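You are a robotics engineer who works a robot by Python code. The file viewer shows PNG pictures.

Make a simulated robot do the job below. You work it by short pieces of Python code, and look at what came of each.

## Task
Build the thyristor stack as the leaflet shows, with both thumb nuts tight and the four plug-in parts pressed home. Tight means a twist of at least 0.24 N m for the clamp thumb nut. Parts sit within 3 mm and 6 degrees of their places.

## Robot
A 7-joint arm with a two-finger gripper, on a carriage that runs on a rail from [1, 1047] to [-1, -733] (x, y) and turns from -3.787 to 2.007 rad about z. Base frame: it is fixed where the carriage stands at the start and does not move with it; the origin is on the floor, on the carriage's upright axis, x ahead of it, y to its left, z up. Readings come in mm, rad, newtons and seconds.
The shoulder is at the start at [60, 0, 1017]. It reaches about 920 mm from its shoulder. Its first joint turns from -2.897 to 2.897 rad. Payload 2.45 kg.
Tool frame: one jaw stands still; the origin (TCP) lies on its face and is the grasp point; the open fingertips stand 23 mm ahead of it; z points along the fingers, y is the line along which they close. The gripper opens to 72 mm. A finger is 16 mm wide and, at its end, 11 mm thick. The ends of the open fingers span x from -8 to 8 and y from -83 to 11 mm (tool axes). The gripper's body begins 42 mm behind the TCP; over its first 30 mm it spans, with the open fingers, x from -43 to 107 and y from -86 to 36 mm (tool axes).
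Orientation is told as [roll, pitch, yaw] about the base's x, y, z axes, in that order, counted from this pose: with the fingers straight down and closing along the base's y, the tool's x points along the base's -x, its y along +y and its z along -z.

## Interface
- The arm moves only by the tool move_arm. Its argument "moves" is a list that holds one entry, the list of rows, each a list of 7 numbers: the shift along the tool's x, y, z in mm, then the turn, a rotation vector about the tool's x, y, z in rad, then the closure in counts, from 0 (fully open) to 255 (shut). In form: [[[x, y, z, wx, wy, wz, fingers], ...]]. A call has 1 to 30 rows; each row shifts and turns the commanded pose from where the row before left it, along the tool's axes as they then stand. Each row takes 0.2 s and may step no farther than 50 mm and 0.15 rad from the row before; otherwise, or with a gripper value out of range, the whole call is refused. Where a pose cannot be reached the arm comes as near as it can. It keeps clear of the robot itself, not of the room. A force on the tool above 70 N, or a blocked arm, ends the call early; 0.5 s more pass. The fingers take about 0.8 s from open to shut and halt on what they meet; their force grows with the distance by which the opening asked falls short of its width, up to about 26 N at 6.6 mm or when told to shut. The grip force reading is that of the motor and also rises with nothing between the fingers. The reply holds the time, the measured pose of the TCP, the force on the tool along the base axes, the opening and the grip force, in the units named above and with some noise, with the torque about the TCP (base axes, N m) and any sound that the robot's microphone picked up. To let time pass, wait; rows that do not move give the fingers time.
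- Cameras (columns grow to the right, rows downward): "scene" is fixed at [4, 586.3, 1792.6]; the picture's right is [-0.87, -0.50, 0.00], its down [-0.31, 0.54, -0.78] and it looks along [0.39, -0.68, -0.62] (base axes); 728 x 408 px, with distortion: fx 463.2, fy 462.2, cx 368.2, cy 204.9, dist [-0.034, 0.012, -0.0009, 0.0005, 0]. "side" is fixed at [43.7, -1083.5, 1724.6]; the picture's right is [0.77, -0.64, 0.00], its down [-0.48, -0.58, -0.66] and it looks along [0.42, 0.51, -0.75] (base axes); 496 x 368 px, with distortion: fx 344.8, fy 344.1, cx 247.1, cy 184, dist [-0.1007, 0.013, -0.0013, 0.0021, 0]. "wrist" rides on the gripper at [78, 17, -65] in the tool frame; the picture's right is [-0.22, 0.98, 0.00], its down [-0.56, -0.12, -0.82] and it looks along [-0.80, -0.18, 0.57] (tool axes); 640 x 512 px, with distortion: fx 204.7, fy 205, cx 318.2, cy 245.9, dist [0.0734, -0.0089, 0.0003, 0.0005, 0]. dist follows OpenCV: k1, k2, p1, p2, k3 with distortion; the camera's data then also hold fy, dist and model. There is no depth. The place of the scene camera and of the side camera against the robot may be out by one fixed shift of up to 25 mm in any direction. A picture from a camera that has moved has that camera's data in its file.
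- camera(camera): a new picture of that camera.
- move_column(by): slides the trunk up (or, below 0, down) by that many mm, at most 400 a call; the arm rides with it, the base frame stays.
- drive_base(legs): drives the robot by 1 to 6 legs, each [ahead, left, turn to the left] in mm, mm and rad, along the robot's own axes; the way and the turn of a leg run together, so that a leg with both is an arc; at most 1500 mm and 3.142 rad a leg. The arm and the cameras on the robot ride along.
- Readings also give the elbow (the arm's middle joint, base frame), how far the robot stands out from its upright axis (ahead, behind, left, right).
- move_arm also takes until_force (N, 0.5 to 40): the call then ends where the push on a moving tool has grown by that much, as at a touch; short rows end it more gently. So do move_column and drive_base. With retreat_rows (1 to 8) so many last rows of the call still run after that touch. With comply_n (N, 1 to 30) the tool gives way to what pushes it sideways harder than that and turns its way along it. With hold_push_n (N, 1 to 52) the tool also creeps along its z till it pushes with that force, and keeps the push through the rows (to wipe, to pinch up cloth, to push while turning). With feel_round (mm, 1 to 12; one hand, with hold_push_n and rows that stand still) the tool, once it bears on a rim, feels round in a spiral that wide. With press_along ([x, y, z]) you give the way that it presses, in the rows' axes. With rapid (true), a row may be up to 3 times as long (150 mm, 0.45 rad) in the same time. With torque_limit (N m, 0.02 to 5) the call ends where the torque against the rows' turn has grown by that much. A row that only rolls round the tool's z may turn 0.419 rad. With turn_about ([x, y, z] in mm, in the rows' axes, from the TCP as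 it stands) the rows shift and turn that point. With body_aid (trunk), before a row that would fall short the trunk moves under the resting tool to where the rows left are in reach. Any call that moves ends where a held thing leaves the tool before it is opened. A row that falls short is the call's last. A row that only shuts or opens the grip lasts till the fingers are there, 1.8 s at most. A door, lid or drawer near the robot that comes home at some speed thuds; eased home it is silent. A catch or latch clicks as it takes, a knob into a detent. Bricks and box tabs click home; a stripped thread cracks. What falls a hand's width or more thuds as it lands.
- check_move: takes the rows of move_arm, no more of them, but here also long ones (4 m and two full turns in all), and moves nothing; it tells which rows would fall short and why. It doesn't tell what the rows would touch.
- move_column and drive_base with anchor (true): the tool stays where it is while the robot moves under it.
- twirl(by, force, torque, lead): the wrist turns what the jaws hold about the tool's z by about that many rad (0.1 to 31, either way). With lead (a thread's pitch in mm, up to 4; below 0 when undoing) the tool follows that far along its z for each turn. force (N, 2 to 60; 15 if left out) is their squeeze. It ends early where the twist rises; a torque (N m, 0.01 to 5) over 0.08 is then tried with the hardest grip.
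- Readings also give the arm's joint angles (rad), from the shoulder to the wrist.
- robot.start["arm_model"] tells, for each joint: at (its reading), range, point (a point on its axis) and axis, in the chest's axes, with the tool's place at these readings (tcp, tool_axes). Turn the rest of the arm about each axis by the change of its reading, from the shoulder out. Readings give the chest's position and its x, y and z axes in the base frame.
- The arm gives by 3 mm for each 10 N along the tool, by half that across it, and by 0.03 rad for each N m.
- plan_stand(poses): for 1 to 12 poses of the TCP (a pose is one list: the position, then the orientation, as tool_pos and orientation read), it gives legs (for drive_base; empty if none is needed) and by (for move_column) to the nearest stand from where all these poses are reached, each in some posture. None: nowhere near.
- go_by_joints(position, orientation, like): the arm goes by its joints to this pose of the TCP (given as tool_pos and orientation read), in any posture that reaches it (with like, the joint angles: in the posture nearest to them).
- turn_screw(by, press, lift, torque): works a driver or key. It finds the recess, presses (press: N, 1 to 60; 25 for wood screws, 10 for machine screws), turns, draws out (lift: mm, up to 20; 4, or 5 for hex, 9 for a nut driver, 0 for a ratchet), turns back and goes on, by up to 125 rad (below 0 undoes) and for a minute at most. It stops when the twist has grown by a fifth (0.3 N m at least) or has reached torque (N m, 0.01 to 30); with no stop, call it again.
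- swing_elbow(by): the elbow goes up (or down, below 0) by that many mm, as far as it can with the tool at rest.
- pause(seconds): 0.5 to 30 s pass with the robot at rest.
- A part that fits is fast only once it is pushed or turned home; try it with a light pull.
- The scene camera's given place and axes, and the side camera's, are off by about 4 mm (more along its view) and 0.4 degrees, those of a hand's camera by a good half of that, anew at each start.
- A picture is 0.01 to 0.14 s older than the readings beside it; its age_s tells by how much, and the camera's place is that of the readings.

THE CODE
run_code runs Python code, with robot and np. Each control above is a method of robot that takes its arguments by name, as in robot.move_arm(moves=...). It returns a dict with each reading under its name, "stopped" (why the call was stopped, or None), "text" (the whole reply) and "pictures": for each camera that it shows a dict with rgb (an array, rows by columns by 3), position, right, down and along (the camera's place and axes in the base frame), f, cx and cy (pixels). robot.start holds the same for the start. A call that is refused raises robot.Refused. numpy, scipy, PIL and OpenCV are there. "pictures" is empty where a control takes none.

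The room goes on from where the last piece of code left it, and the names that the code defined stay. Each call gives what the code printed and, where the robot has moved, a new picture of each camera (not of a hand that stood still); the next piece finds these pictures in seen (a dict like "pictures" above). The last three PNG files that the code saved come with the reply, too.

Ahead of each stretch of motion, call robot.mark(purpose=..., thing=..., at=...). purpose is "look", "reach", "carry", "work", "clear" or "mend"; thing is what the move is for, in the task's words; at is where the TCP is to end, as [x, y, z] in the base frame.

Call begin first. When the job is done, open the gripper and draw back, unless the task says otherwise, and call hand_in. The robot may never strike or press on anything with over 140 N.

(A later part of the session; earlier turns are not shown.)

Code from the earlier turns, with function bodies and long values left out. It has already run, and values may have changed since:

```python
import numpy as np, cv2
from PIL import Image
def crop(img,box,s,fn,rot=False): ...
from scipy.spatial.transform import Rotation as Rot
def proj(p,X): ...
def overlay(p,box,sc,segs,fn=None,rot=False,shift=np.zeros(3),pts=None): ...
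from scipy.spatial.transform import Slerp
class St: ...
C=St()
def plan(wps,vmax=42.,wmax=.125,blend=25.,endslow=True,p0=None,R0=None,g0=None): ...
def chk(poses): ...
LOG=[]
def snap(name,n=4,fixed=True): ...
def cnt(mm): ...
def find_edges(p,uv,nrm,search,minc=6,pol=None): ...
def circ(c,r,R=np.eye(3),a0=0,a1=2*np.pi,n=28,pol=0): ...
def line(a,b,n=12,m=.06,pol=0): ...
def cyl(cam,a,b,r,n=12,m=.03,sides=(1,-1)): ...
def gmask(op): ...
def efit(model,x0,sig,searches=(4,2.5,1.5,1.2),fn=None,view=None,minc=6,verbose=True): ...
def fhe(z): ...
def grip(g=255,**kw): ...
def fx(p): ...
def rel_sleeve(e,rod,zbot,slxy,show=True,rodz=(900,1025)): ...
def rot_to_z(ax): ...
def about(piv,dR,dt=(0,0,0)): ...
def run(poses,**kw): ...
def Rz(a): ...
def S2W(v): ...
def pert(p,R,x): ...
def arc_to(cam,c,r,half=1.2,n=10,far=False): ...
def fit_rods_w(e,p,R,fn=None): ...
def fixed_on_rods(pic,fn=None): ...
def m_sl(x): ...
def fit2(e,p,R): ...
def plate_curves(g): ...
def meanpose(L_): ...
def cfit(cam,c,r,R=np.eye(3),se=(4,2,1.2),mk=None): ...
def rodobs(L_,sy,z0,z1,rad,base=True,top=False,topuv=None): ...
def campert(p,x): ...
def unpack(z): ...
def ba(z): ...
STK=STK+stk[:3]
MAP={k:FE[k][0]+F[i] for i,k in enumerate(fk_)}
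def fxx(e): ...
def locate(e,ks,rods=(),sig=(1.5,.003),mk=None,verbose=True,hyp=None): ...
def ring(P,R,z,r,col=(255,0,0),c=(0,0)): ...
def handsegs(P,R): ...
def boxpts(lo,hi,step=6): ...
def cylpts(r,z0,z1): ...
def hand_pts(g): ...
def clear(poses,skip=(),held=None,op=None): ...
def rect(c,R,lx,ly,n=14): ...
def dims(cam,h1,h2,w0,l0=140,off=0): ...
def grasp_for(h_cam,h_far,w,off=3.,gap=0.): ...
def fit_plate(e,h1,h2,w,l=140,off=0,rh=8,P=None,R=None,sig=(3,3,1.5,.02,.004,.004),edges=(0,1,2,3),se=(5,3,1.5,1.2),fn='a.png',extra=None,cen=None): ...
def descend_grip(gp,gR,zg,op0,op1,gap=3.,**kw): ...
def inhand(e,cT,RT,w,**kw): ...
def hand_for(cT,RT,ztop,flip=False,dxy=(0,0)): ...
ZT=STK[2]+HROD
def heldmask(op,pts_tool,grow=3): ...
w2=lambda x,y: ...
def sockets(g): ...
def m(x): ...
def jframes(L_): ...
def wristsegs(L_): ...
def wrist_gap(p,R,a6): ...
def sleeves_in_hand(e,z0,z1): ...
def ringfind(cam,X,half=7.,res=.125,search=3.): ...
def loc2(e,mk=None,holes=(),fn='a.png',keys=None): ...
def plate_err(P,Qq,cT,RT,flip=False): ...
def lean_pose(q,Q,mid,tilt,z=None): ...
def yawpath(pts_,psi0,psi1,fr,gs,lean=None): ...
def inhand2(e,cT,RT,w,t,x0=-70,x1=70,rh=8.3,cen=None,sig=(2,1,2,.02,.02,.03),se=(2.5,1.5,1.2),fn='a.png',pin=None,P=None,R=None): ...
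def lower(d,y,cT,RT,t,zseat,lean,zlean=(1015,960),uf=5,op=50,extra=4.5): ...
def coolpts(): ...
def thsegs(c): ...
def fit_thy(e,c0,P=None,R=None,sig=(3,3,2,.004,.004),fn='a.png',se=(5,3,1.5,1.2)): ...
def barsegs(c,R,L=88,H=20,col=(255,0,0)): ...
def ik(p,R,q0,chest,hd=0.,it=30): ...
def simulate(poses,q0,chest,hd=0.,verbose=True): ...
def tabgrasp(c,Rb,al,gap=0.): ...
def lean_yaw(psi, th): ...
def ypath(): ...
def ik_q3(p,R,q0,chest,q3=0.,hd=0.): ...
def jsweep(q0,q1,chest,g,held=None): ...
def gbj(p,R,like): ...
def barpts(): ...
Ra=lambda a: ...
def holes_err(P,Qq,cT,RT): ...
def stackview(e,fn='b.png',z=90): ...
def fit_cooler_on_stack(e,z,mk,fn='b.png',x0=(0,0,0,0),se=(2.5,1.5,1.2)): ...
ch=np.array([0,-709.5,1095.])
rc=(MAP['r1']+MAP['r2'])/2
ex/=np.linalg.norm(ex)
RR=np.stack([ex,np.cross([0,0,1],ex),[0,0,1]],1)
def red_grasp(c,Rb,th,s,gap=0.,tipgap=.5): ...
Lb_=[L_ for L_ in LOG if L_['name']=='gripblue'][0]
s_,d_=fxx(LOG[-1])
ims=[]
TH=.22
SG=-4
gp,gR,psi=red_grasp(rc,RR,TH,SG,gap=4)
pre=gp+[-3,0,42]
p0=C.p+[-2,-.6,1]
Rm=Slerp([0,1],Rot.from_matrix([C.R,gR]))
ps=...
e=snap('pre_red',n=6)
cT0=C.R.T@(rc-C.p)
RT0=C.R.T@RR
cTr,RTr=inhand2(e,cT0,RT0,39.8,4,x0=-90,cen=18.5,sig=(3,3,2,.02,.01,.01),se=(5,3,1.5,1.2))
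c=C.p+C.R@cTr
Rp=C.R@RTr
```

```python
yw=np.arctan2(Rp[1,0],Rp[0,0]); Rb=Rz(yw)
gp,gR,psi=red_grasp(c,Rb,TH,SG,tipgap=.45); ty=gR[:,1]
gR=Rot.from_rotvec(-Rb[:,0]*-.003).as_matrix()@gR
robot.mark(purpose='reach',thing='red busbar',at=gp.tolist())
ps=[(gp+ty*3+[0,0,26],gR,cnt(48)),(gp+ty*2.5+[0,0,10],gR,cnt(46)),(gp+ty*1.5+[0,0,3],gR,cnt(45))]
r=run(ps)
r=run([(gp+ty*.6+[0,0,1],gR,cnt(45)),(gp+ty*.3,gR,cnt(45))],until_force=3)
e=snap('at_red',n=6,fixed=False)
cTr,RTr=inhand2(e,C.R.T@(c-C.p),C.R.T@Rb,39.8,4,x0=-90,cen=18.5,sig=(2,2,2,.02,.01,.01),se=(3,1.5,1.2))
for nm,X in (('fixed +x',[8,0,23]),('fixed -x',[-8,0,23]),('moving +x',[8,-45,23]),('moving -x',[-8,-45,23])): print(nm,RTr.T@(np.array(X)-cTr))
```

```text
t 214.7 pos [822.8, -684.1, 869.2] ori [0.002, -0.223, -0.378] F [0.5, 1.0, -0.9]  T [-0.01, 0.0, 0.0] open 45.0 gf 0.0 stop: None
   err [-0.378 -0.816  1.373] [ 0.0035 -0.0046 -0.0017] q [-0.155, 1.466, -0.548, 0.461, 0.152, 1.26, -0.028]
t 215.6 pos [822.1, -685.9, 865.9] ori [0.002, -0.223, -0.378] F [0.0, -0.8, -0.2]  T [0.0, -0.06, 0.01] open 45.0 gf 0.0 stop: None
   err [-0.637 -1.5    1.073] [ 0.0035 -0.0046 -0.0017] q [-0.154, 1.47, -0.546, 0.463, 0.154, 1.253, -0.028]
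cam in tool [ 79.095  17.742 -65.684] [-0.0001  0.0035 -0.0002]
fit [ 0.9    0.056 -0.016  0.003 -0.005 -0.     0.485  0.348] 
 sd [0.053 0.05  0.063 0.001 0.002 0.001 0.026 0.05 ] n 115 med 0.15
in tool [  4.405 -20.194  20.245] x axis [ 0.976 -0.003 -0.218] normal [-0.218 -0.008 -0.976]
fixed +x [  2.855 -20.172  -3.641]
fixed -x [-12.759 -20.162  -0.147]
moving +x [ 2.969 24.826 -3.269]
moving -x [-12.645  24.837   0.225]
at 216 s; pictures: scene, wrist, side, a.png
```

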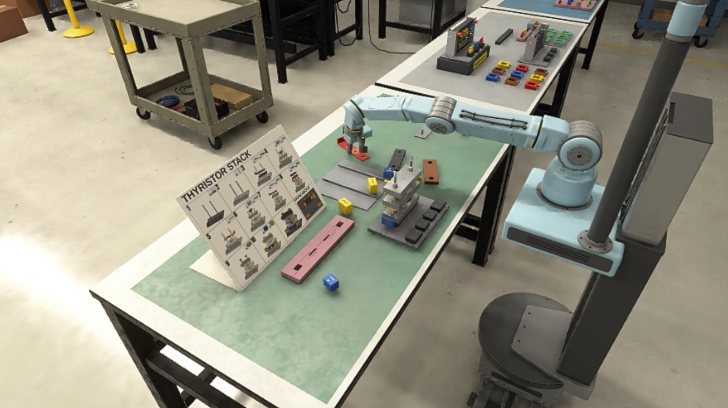

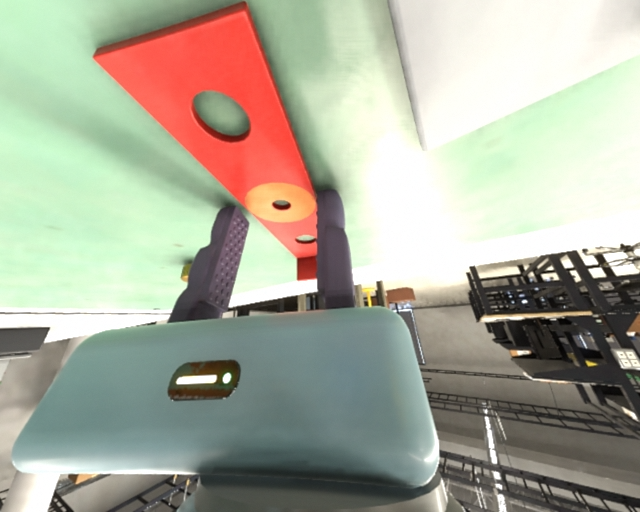

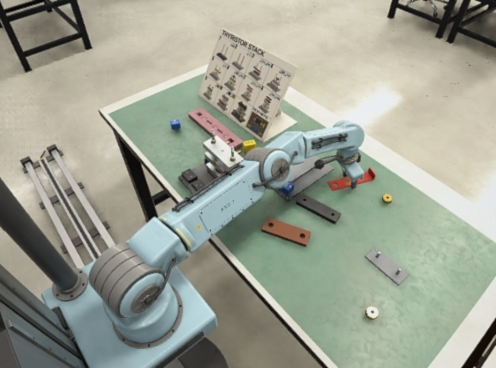

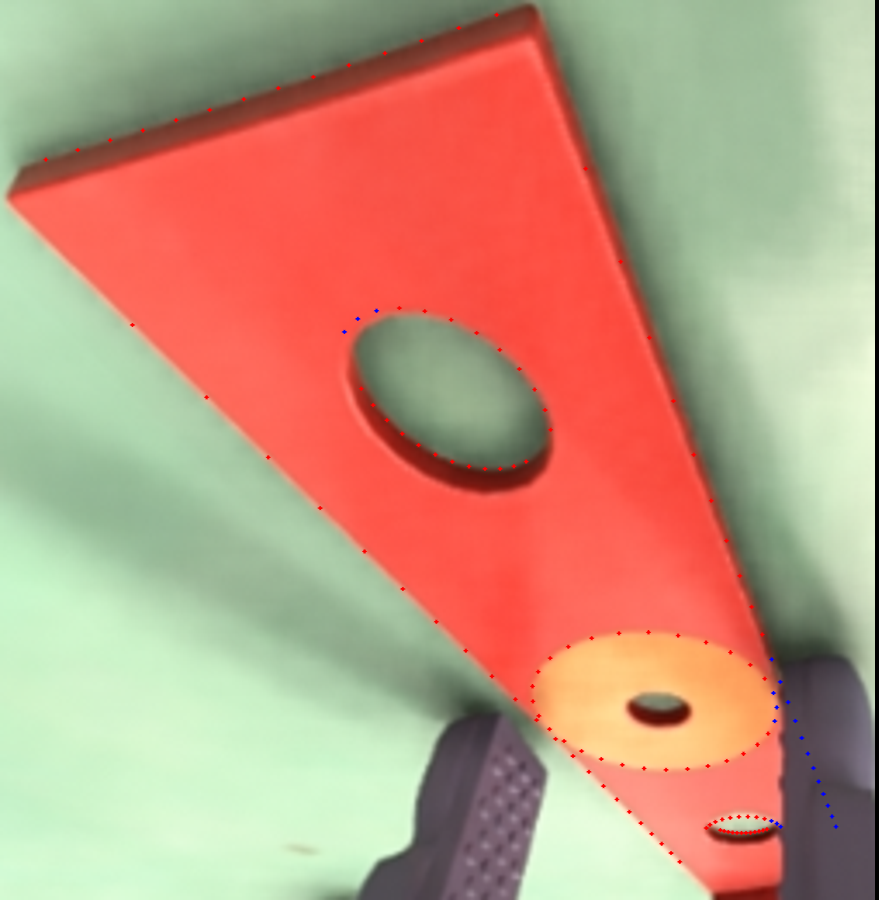

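```python
r=grip(255)
robot.mark(purpose='carry',thing='red busbar',at=(C.p+[-8,2,30]).tolist())
r=run([(C.p+[0,0,3],C.R.copy(),255),(C.p+[-2,0,14],C.R.copy(),255),(C.p+[-8,2,30],C.R.copy(),255)])
e=snap('lift_red',n=6,fixed=False)
cT,RT=inhand2(e,cTr,RTr,39.8,4,x0=-90,cen=18.5,sig=(2,1,2,.02,.02,.04),se=(4,2,1.5,1.2))
```

```text
t 216.1 pos [822.1, -686.1, 866.0] ori [0.002, -0.223, -0.378] F [-0.4, 0.2, 0.1] [-0.06, 0.25, 0.16] T [0.06, 0.0, 0.01] open 39.7 gf 25.9 stop: None
   err [-0.637 -1.7    1.173] [ 0.0035 -0.0046 -0.0017] q [-0.154, 1.47, -0.546, 0.463, 0.154, 1.251, -0.028]
t 217.2 pos [814.1, -682.6, 894.8] ori [0.005, -0.219, -0.38] F [0.0, 0.4, -2.5]  T [0.08, 0.05, 0.04] open 39.7 gf 25.8 stop: None
   err [-0.637 -0.2   -0.027] [ 0.0077 -0.002  -0.0031] q [-0.192, 1.363, -0.532, 0.628, 0.164, 1.201, -0.051]
cam in tool [ 78.873  18.503 -66.535] [-0.0009  0.0006 -0.0033]
fit [-0.149 -0.757  0.153 -0.002  0.01  -0.002  0.248  0.393] 
 sd [0.049 0.052 0.065 0.001 0.002 0.001 0.019 0.054] n 108 med 0.16
in tool [  4.227 -19.438  20.121] x axis [ 0.975 -0.001 -0.22 ] normal [-0.22   0.001 -0.975]
at 217 s; pictures: scene, wrist, side, a.png
```

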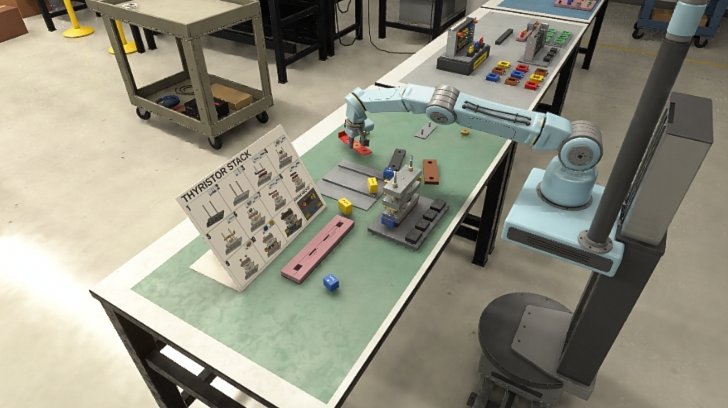

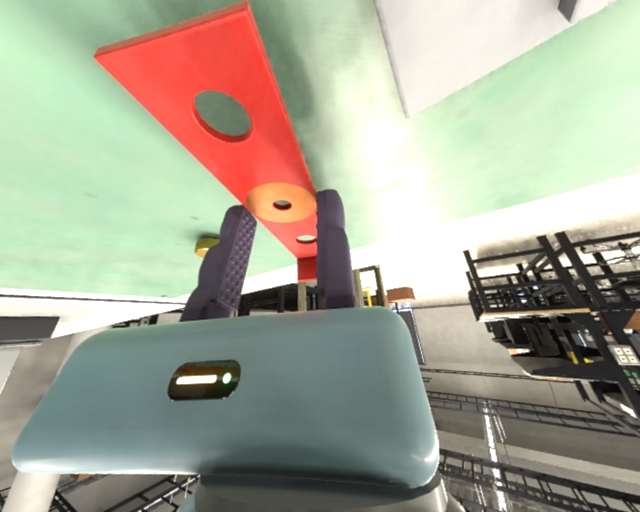

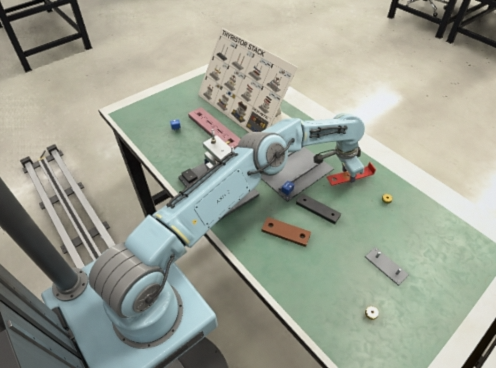

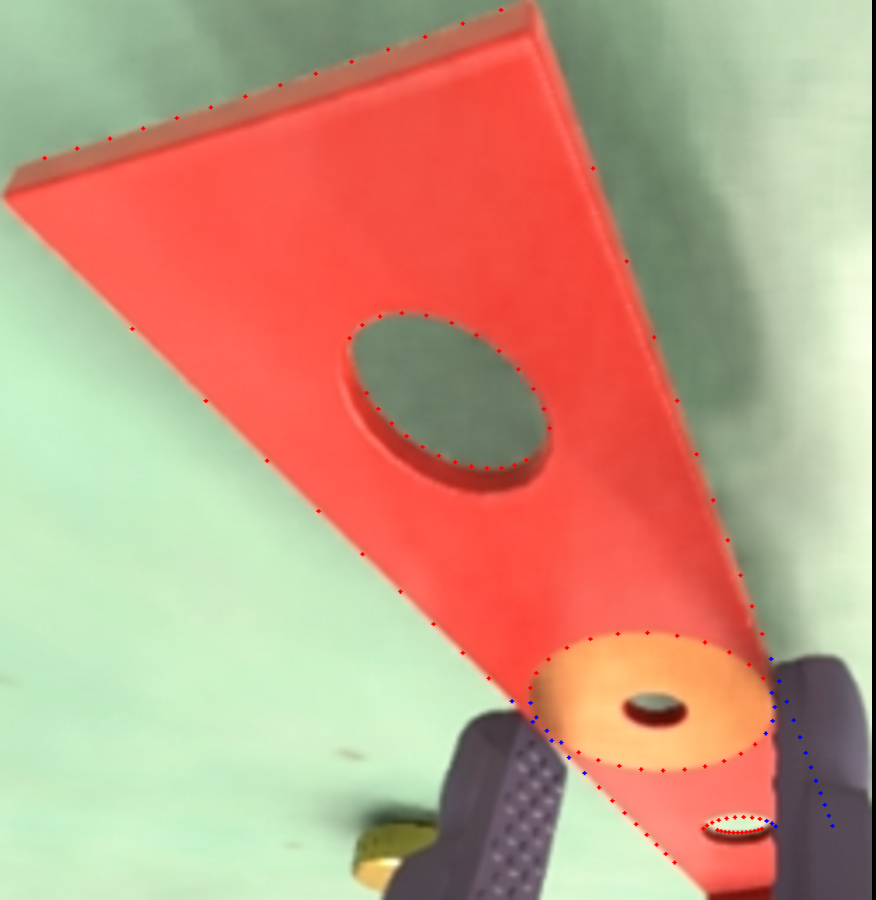

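```python
hp,hR=hand_for(cT,RT,ZT+4+10); hp=hp-[0,1.2,0]; print(hp)
held=barpts()@RT.T+cT
Rm=Slerp([0,1],Rot.from_matrix([C.R,hR]))
ps=plan([([750,-655,985],Rm(.1).as_matrix(),255),([590,-530,1095],Rm(.72).as_matrix(),255),(hp+[25,-10,14],Rm(.97).as_matrix(),255),(hp,hR,255)],vmax=38,wmax=.115)
clear(ps,held=held,op=39.7); simulate(ps,C.last['joint angles'],ch); print(len(ps))
robot.mark(purpose='carry',thing='red busbar',at=hp.tolist())
r=run(ps)
e=snap('over_red'); mk=heldmask(39.7,held); P,Qq=loc2(e,mk)
cT,RT=inhand2(e,cT,RT,39.8,4,x0=-90,cen=18.5,sig=(2,1,2,.02,.02,.04),se=(3,1.5,1.2))
d,y=plate_err(P,Qq,cT,RT)
```

```text
[ 466.833 -443.602 1080.289]
clear: [(('held', 'rod'), 10.0), (('fixed', 'rod'), 33.0), (('held', 'table'), 34.9), (('fixed', 'table'), 35.5), (('moving', 'table'), 35.6)]
q end [-0.408  0.425  0.129  1.896 -0.01   0.839 -1.4  ] min [-0.408  0.425 -0.52   0.756 -0.027  0.839 -1.4  ] max [-0.229  1.287  0.129  1.896  0.182  1.148 -0.093] err 0.0002 arm-rod 130.8 end 150.7
20
t 221.6 pos [467.2, -443.0, 1081.5] ori [-0.001, -0.217, 1.555] F [0.4, -0.4, -2.0]  T [-0.07, 0.01, 0.03] open 39.7 gf 25.8 stop: None
   err [0.367 0.602 1.211] [-0.0053 -0.0024  0.002 ] q [-0.429, 0.424, 0.096, 1.897, 0.005, 0.84, -1.417]
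cam in tool [ 77.048  17.127 -65.235] [ 0.0008  0.0002 -0.0029]
n 4 res px [0.1  0.11 0.1  0.08] sd [0.419 0.399 0.573]
located [ 466.389 -441.57  1082.052] minus cmd [-0.445  2.031  1.763] [-0.005 -0.002  0.003]
fit [-0.011  0.145 -0.142 -0.004  0.008 -0.001  0.303  0.52 ] 
 sd [0.053 0.056 0.068 0.001 0.002 0.001 0.02  0.05 ] n 104 med 0.15
in tool [  4.247 -19.583  20.262] x axis [ 0.975  0.003 -0.221] normal [-0.221  0.01  -0.975]
plate vs stack [ -0.252   0.805 201.212] yaw err -0.0008 normal [-0.01   0.005  1.   ]
at 222 s; pictures: scene, wrist, side, a.png
```

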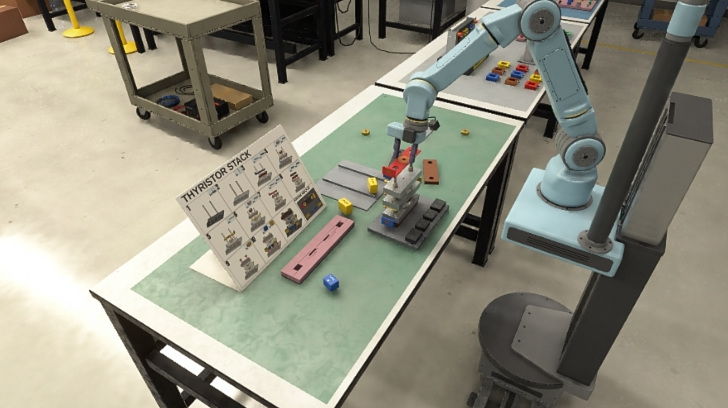

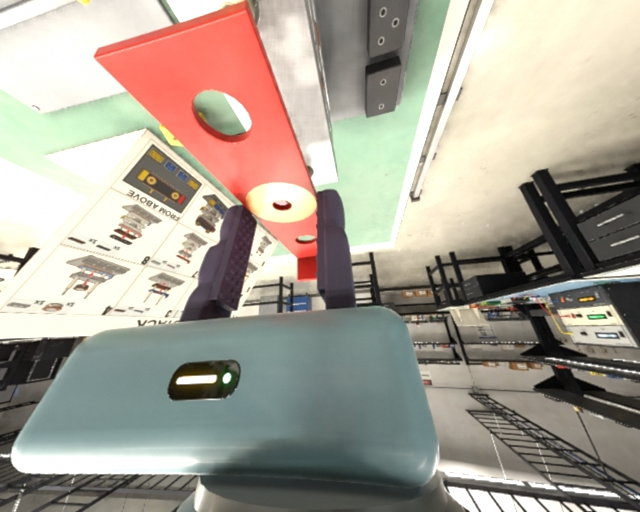

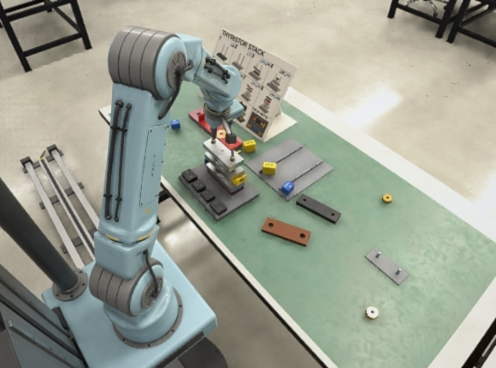

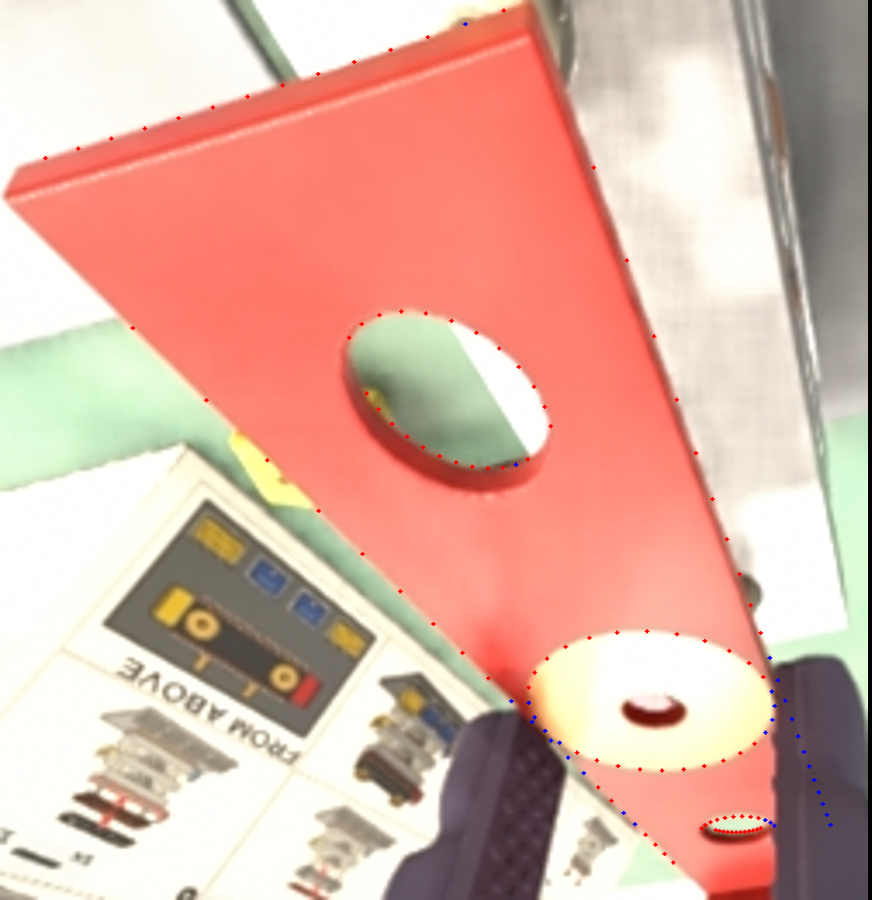

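```python
def fixpose(d,y,cT,RT,Qq=None,lev=0.):
    dR=Rz(-y)
    if Qq is not None: dR=Rot.from_rotvec(np.cross((Qq@RT)[:,2],[0,0,1.])*lev).as_matrix()@dR
    return about(C.p+C.R@cT,dR,[-d[0],-d[1],0])
qb,Qb=fixpose(d-[.2,.2,0],y,cT,RT,Qq,.5)
dz=-(C.R@cT)[2]; zmid=STK[2]+159+dz-1.5; zseat=STK[2]+138+dz-1
robot.mark(purpose='carry',thing='red busbar',at=[qb[0],qb[1],zseat])
ps=[(np.r_[qb[:2],z],Qb,255) for z in (C.p[2]-5,C.p[2]-14,C.p[2]-27,zmid+4,zmid)]
r=run(ps)
e=snap('mid_red'); P,Qq=loc2(e,mk)
cT,RT=inhand2(e,cT,RT,39.8,4,x0=-90,cen=18.5,sig=(1,1,1,.02,.02,.04),se=(2,1.5,1.2))
d,y=plate_err(P,Qq,cT,RT)
```

```text
t 222.8 pos [467.0, -443.2, 1038.5] ori [0.003, -0.226, 1.553] F [-0.3, 0.2, -2.4]  T [-0.07, 0.05, 0.03] open 39.7 gf 26.6 stop: None
   err [-0.393  1.076  0.115] [ 0.0011 -0.0038  0.0002] q [-0.408, 0.492, 0.117, 1.943, 0.061, 0.712, -1.419]
cam in tool [ 78.317  16.681 -64.132] [-0.0013  0.0042 -0.0035]
n 5 res px [0.09 0.08 0.08 0.08 0.09] sd [0.352 0.315 0.537]
located [ 466.17  -442.526 1038.72 ] minus cmd [-1.222  1.751  0.335] [ 0.    -0.003  0.003]
fit [-0.001  0.033  0.038  0.004 -0.003 -0.001  0.273  0.512] 
 sd [0.052 0.052 0.067 0.001 0.002 0.001 0.019 0.05 ] n 102 med 0.17
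in tool [  4.238 -19.616  20.224] x axis [ 0.975 -0.001 -0.222] normal [-0.222  0.006 -0.975]
plate vs stack [ -0.537   0.012 157.824] yaw err 0.0033 normal [-0.002 -0.001  1.   ]
at 223 s; pictures: scene, wrist, side, a.png
```

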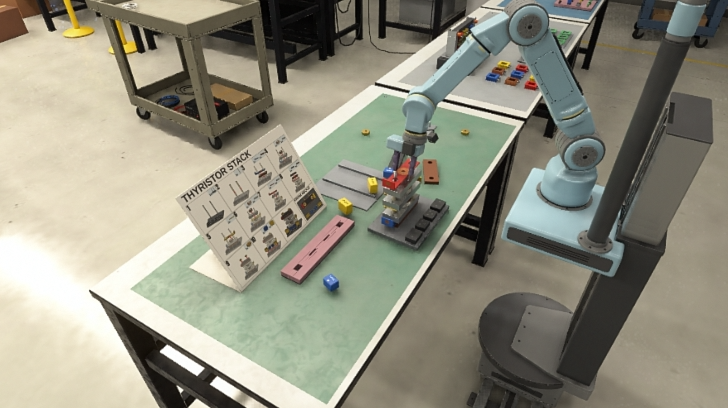

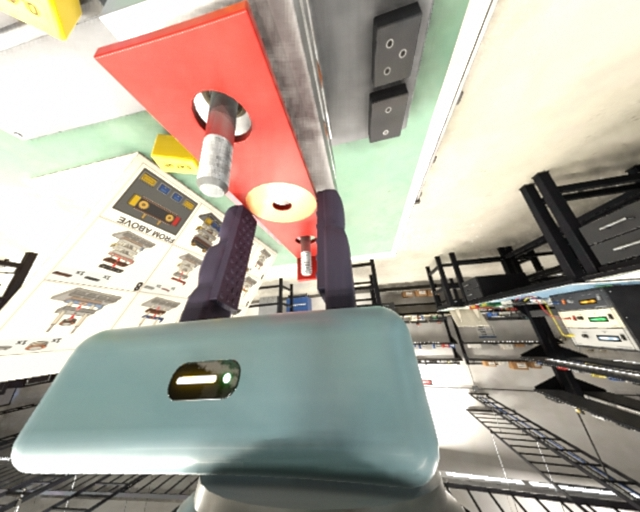

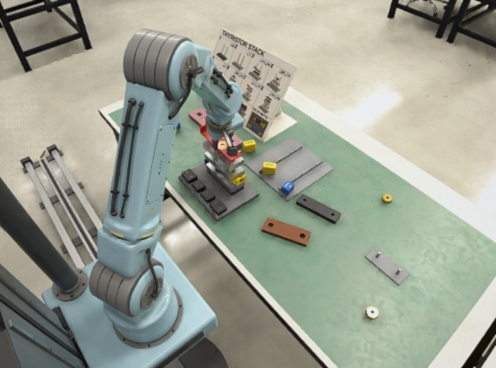

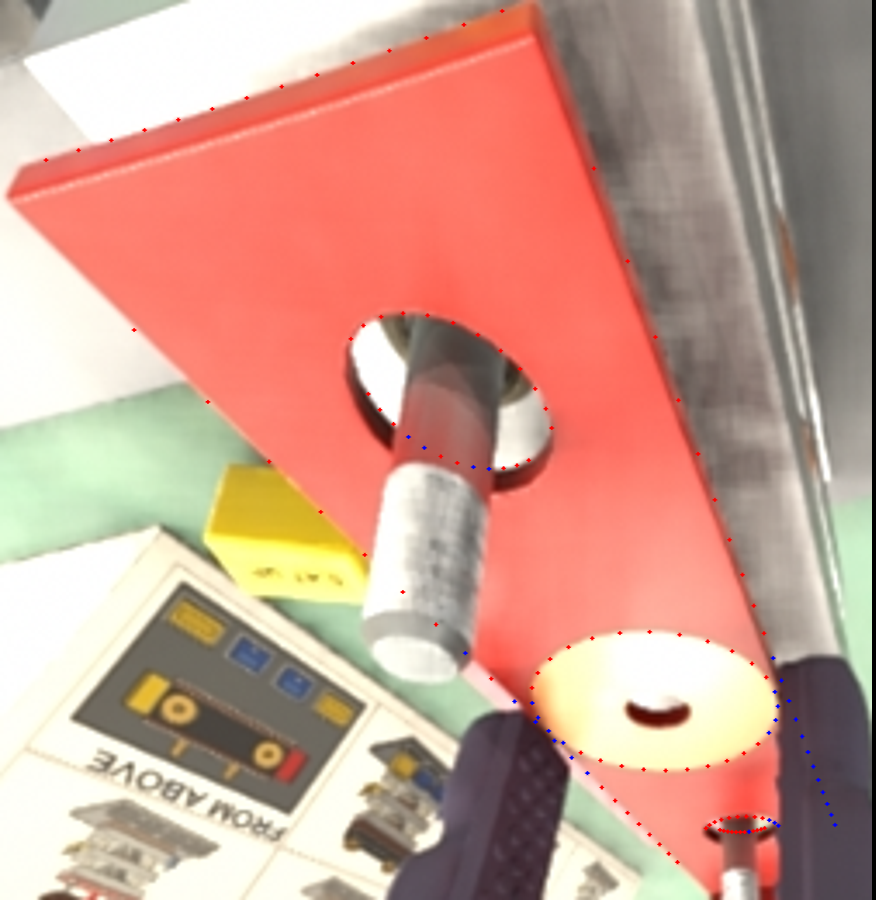

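```python
qb,Qb=fixpose(d-[.25,.5,0],y*.7,cT,RT); zseat=C.p[2]-(d[2]-138)
ps=[(np.r_[qb[:2],z],Qb,255) for z in (C.p[2]-1.5,C.p[2]-4.5,C.p[2]-9,zseat+6,zseat+3,zseat+1,zseat-1,zseat-3)]
r=run(ps,until_force=4.5)
e=snap('seat_red'); P,Qq=loc2(e,mk)
cT,RT=inhand2(e,cT,RT,39.8,4,x0=-90,cen=18.5,sig=(1,1,1,.02,.02,.04),se=(2,1.5,1.2))
d,y=plate_err(P,Qq,cT,RT)
```

```text
t 225.2 pos [468.5, -442.9, 1018.8] ori [0.003, -0.226, 1.553] F [-0.8, -0.5, -2.2]  T [-0.04, 0.08, 0.03] open 39.7 gf 26.4 stop: stopped in row 8: the force on the tool changed by as much as was asked; the commanded pose now lies on the row's line, as far along as the tool got
   >> ['']
   cmd now [ 468.18  -443.743 1018.8  ]
cam in tool [ 78.778  17.671 -65.774] [-0.0003  0.0031 -0.0019]
n 4 res px [0.04 0.05 0.06 0.12] sd [0.328 0.374 0.564]
located [ 467.285 -442.173 1019.52 ] minus cmd [-0.894  1.57   0.72 ] [ 0.001 -0.003  0.003]
fit [-0.054 -0.136 -0.09  -0.002 -0.006 -0.003  0.232  0.488] 
 sd [0.053 0.054 0.07  0.001 0.002 0.001 0.02  0.053] n 97 med 0.13
in tool [  4.206 -19.48   20.325] x axis [ 0.974  0.001 -0.225] normal [-0.225 -0.    -0.974]
plate vs stack [  0.452   0.394 138.543] yaw err -0.0001 normal [0.004 0.001 1.   ]
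at 225 s; pictures: scene, wrist, side, a.png
```

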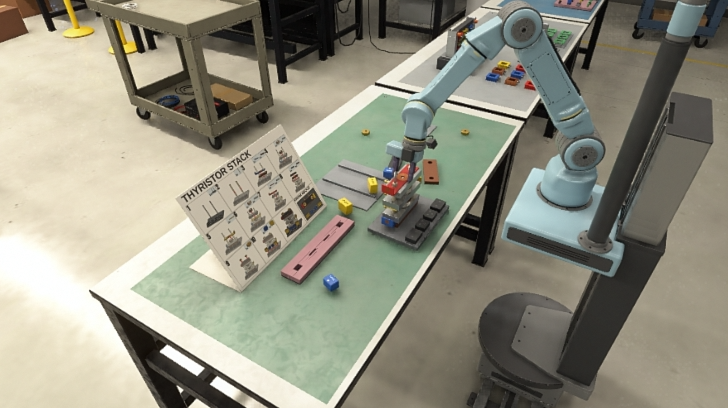

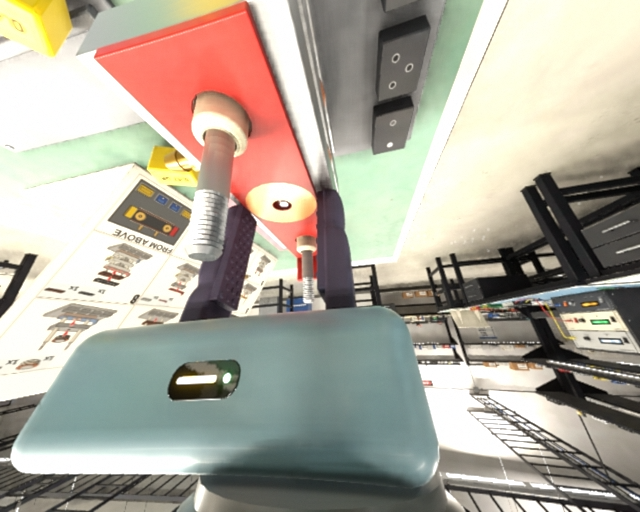

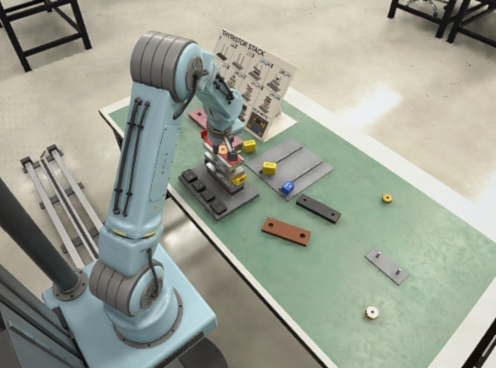

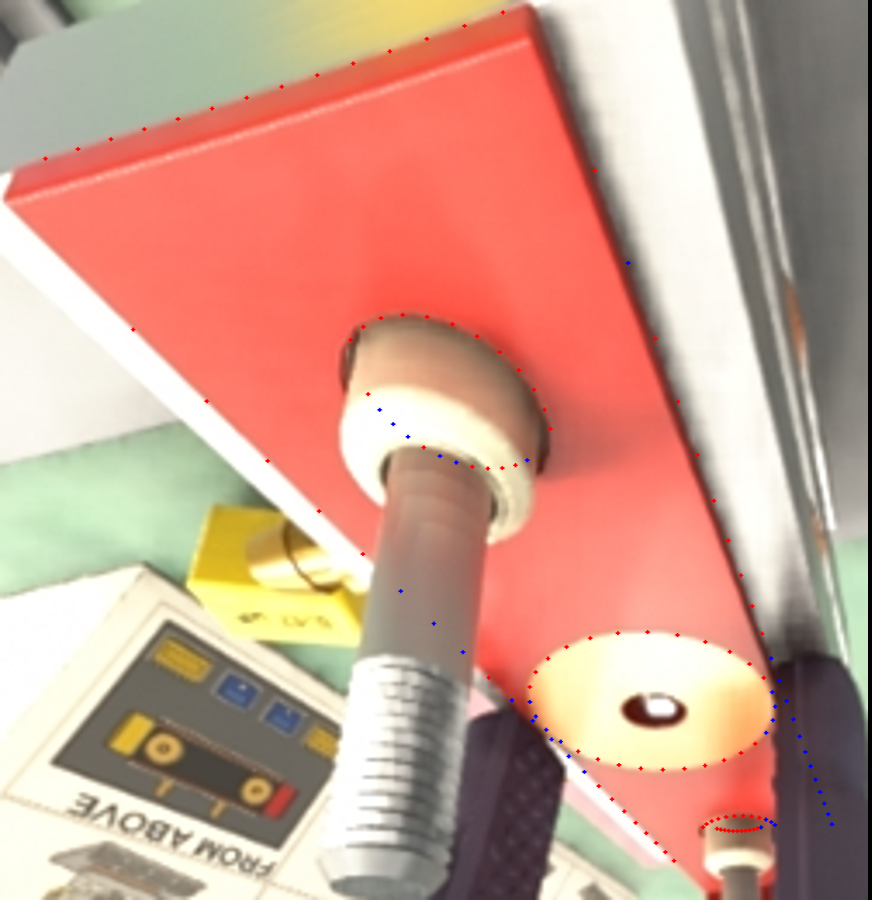

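```python
s_,d_=fxx(LOG[-1])
def fit_fixed_plate(cams,h1,h2,w,l,rh,fn='b.png',sig=(4,4,1,.05)):
    c0=(h1+h2)/2; a0=np.arctan2(*(h2-h1)[[1,0]])
    def m(x):
        Rp=Rz(a0+x[3]); c=c0+x[:3]
        return [(cam,rect(c,Rp,l,w,12)+([circ(c+Rp@[s,0,0],rh,Rp,n=12) for s in (-50,50)] if rh>6 else []),None) for cam in cams]
    x=efit(m,np.zeros(4),sig,searches=(2,1.2,1),fn=fn); return c0+x[:3],Rz(a0+x[3])
c,Rp=fit_fixed_plate([d_],np.array([487,-671,854.]),MAP['m2'],49.2,139.2,8.4,sig=(4,4,.1,.05)); print(c,c+Rp@[50,0,0],c-Rp@[50,0,0])
M1,M2=c-Rp@[50,0,0],c+Rp@[50,0,0]
gp,gR,psi=grasp_for(M2,M1,49.2); print(gp,psi)
pre=np.r_[gp[:2]+gR[:2,1]*4,854+12+45]
p0=C.p+[-2,0,1.5]
ps=[(C.p.copy(),C.R.copy(),cnt(45)),(C.p+[-1,0,.5],C.R.copy(),cnt(48)),(p0,C.R.copy(),cnt(48))]
Rm=Slerp([0,1],Rot.from_matrix([C.R,gR]))
ps+=plan([(np.r_[p0[:2],1072],None,cnt(52)),([465,-540,1075],Rm(.3).as_matrix(),cnt(58)),([478,-700,985],Rm(.9).as_matrix(),cnt(60)),(pre,gR,cnt(60))],p0=p0,R0=C.R,g0=cnt(48))
clear(ps); simulate(ps,C.last['joint angles'],ch); print(len(ps))
```

```text
fit [-1.448 -1.383  0.009  0.022] 
 sd [0.199 0.195 0.1   0.004] n 72 med 0.18
[ 507.443 -717.53   854.032] [ 530.252 -762.025  854.032] [ 484.634 -673.036  854.032]
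[ 486.92  -731.422  854.032] 2.0444895752340453
clear: [(('body', 'rod'), 15.5), (('fixed', 'rod'), 16.2), (('moving', 'rod'), 31.6), (('box', 'rod'), 31.8), (('strut', 'rod'), 35.2)]
q end [ 0.085  0.677  0.037  2.139 -0.168  0.378 -2.127] min [-0.415  0.372  0.037  1.927 -0.168  0.378 -2.127] max [ 0.085  0.677  0.126  2.143  0.079  0.844 -1.408] err 0.0 arm-rod 89.3 end 183.4
15
at 225 s; pictures: b.png
```

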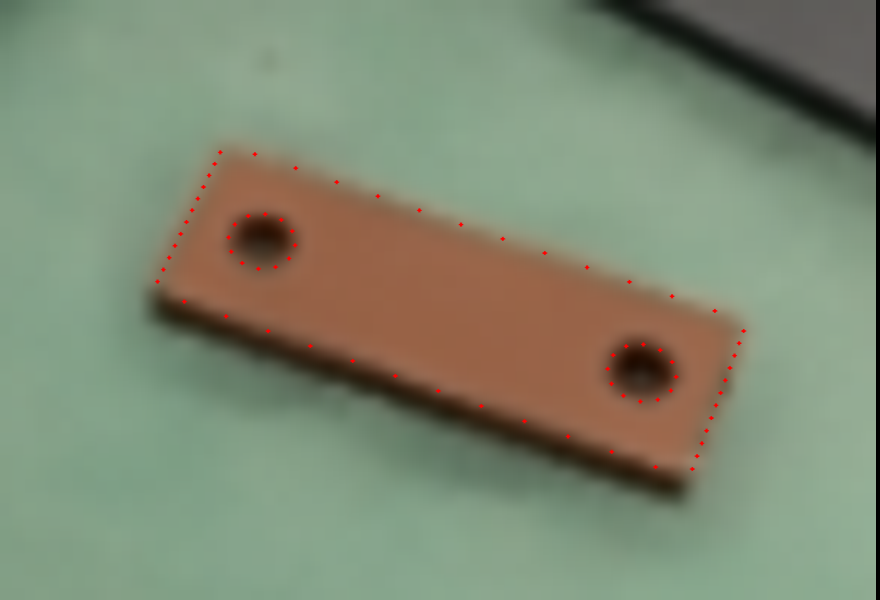

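```python
robot.mark(purpose='clear',thing='red busbar',at=[p0[0],p0[1],1072])
r=run(ps[:3])
robot.mark(purpose='reach',thing='insulator',at=pre.tolist())
r=run(ps[3:])
e=snap('pre_ins2')
c,Rp=fit_plate(e,M1,M2,49.2,l=139.2,rh=8.4)
stackview(e,'b.png',z=110)
```

```text
t 226.3 pos [466.4, -443.1, 1020.0] ori [0.003, -0.226, 1.553] F [0.4, -0.6, -0.3]  T [-0.01, 0.02, 0.02] open 47.4 gf 0.0 stop: None
   err [ 0.22   0.643 -0.3  ] [ 0.0011 -0.0038  0.0025] q [-0.405, 0.524, 0.126, 1.958, 0.08, 0.656, -1.412]
t 229.1 pos [482.9, -732.6, 909.2] ori [-0.004, -0.002, 2.041] F [0.3, 0.1, -0.5]  T [0.01, -0.02, -0.04] open 59.6 gf 0.1 stop: None
   err [-0.461  0.647 -1.8  ] [ 0.0036 -0.0027 -0.0035] q [0.105, 0.686, 0.052, 2.138, -0.182, 0.365, -2.107]
cam in tool [ 78.382  16.761 -64.124] [0.0022 0.0013 0.0002]
fit [ 1.411 -0.184  2.57   0.004  0.    -0.005  0.054] 
 sd [0.032 0.051 0.106 0.001 0.003 0.001 0.035] n 121 med 0.1
centre [ 507.923 -718.87   856.601] yaw -1.093 normal [-0.003  0.004  1.   ] in tool [ -1.589 -28.416  54.399]
at 229 s; pictures: scene, wrist, side, a.png, b.png
```

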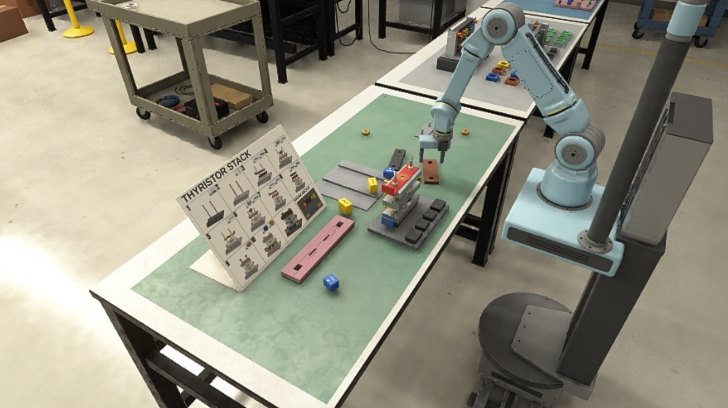

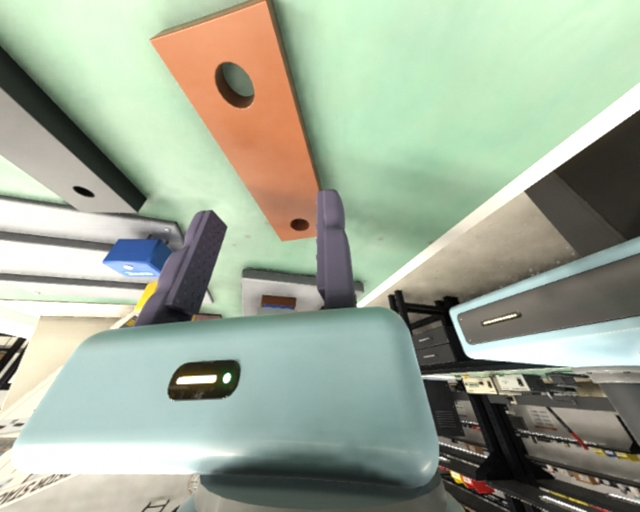

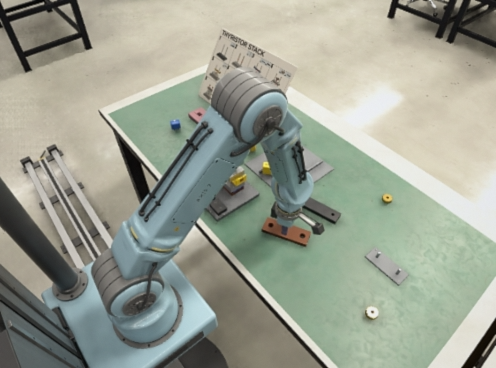

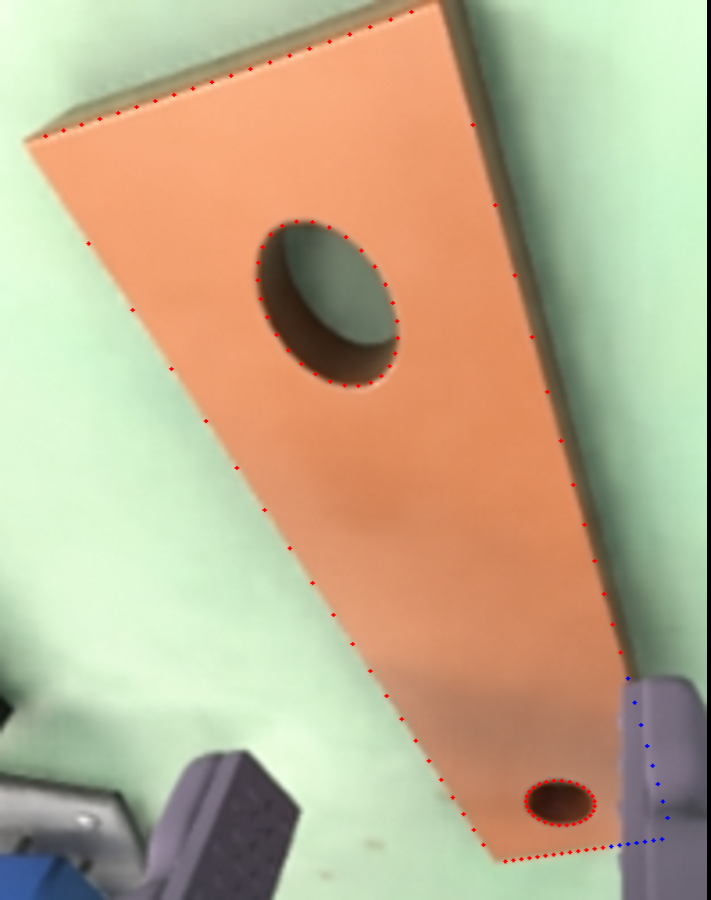

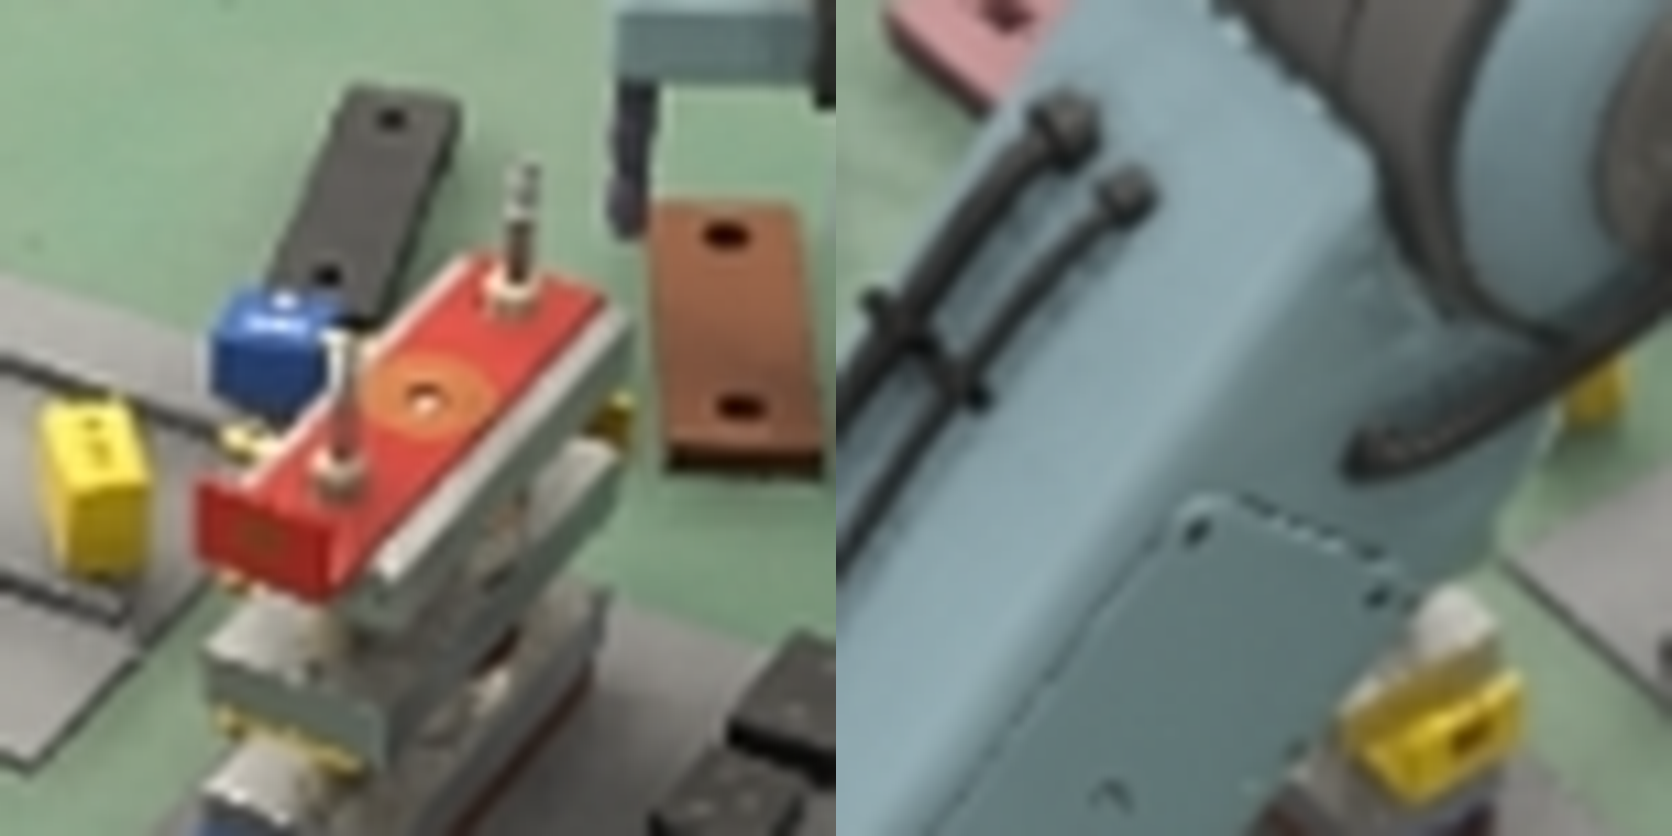

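```python
gp,gR,psi=grasp_for(c+Rp@[50,0,0],c-Rp@[50,0,0],49.2,off=1); zg=c[2]+11.5
robot.mark(purpose='reach',thing='insulator',at=[gp[0],gp[1],zg])
r=descend_grip(gp,gR,zg,58,54,gap=3)
r=grip(255)
cT0=C.R.T@(c-C.p); RT0=C.R.T@Rp; print(cT0)
e=snap('ins2_held'); cT,RT=inhand(e,cT0,RT0,49.2,l=139.2,rh=8.4,sig=(2,1.5,1.5,.02,.01,.01),se=(4,2,1.2)); print(cT,RT)
assert 47.5<r['opening']<50.5
RT=RT@Rot.from_rotvec(RT.T@np.cross(RT[:,2],[0,0,-1.])*.6).as_matrix()
hp,hR=hand_for(cT,RT,ZT+14+9); hp=hp-[-.5,1.3,0]; print(hp)
held=boxpts((-70,-25,-14),(70,25,0))@RT.T+cT
Rm=Slerp([0,1],Rot.from_matrix([C.R,hR]))
ps=plan([(C.p+[0,0,50],None,255),([478,-670,1030],Rm(.4).as_matrix(),255),([470,-600,1098],Rm(.8).as_matrix(),255),(hp+[0,-20,12],hR,255),(hp,hR,255)])
clear(ps,held=held,op=49.2); simulate(ps,C.last['joint angles'],ch); print(len(ps))
```

```text
t 230.6 pos [487.6, -730.5, 867.0] ori [-0.007, -0.004, 2.045] F [1.0, 0.5, -0.3]  T [-0.04, -0.02, 0.0] open 54.1 gf 0.0 stop: None
   err [ 1.151  0.617 -1.101] [ 0.0068 -0.0044 -0.0037] q [0.091, 0.789, 0.042, 2.121, -0.175, 0.269, -2.065]
t 231.6 pos [487.8, -730.3, 867.0] ori [-0.005, -0.006, 2.045] F [1.0, 0.9, 0.2] [0.03, 0.03, 0.21] T [-0.04, 0.02, 0.01] open 49.0 gf 25.8 stop: None
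   err [ 1.351  0.817 -1.101] [ 0.0076 -0.0017 -0.0037] q [0.089, 0.789, 0.042, 2.119, -0.175, 0.271, -2.065]
[ -1.  -24.7  11.5]
cam in tool [ 76.651  17.52  -66.75 ] [-0.0022  0.0071 -0.0035]
fit [ 0.35  -0.246 -1.34  -0.002 -0.002  0.     0.018] 
 sd [0.026 0.045 0.066 0.001 0.002 0.001 0.029] n 112 med 0.07
centre [ 507.868 -719.3    855.262] yaw -1.0945 normal [-0.001  0.005  1.   ] in tool [ -0.644 -24.454  12.839]
[ -0.644 -24.454  12.839] [[ 1.     0.002 -0.005]
 [ 0.002 -1.    -0.002]
 [-0.005  0.002 -1.   ]]
[ 462.274 -444.022 1081.524]
clear: [(('held', 'table'), 8.0), (('held', 'rod'), 9.0), (('fixed', 'table'), 12.0), (('moving', 'table'), 12.0), (('fixed', 'rod'), 30.8)]
q end [-0.573  0.448  0.013  1.829 -0.275  1.008 -1.236] min [-0.573  0.319 -0.02   1.829 -0.276  0.333 -2.091] max [ 0.086  0.729  0.053  2.132 -0.184  1.018 -1.236] err 0.0 arm-rod 161.9 end 161.9
12
at 232 s; pictures: scene, wrist, side, a.png
```

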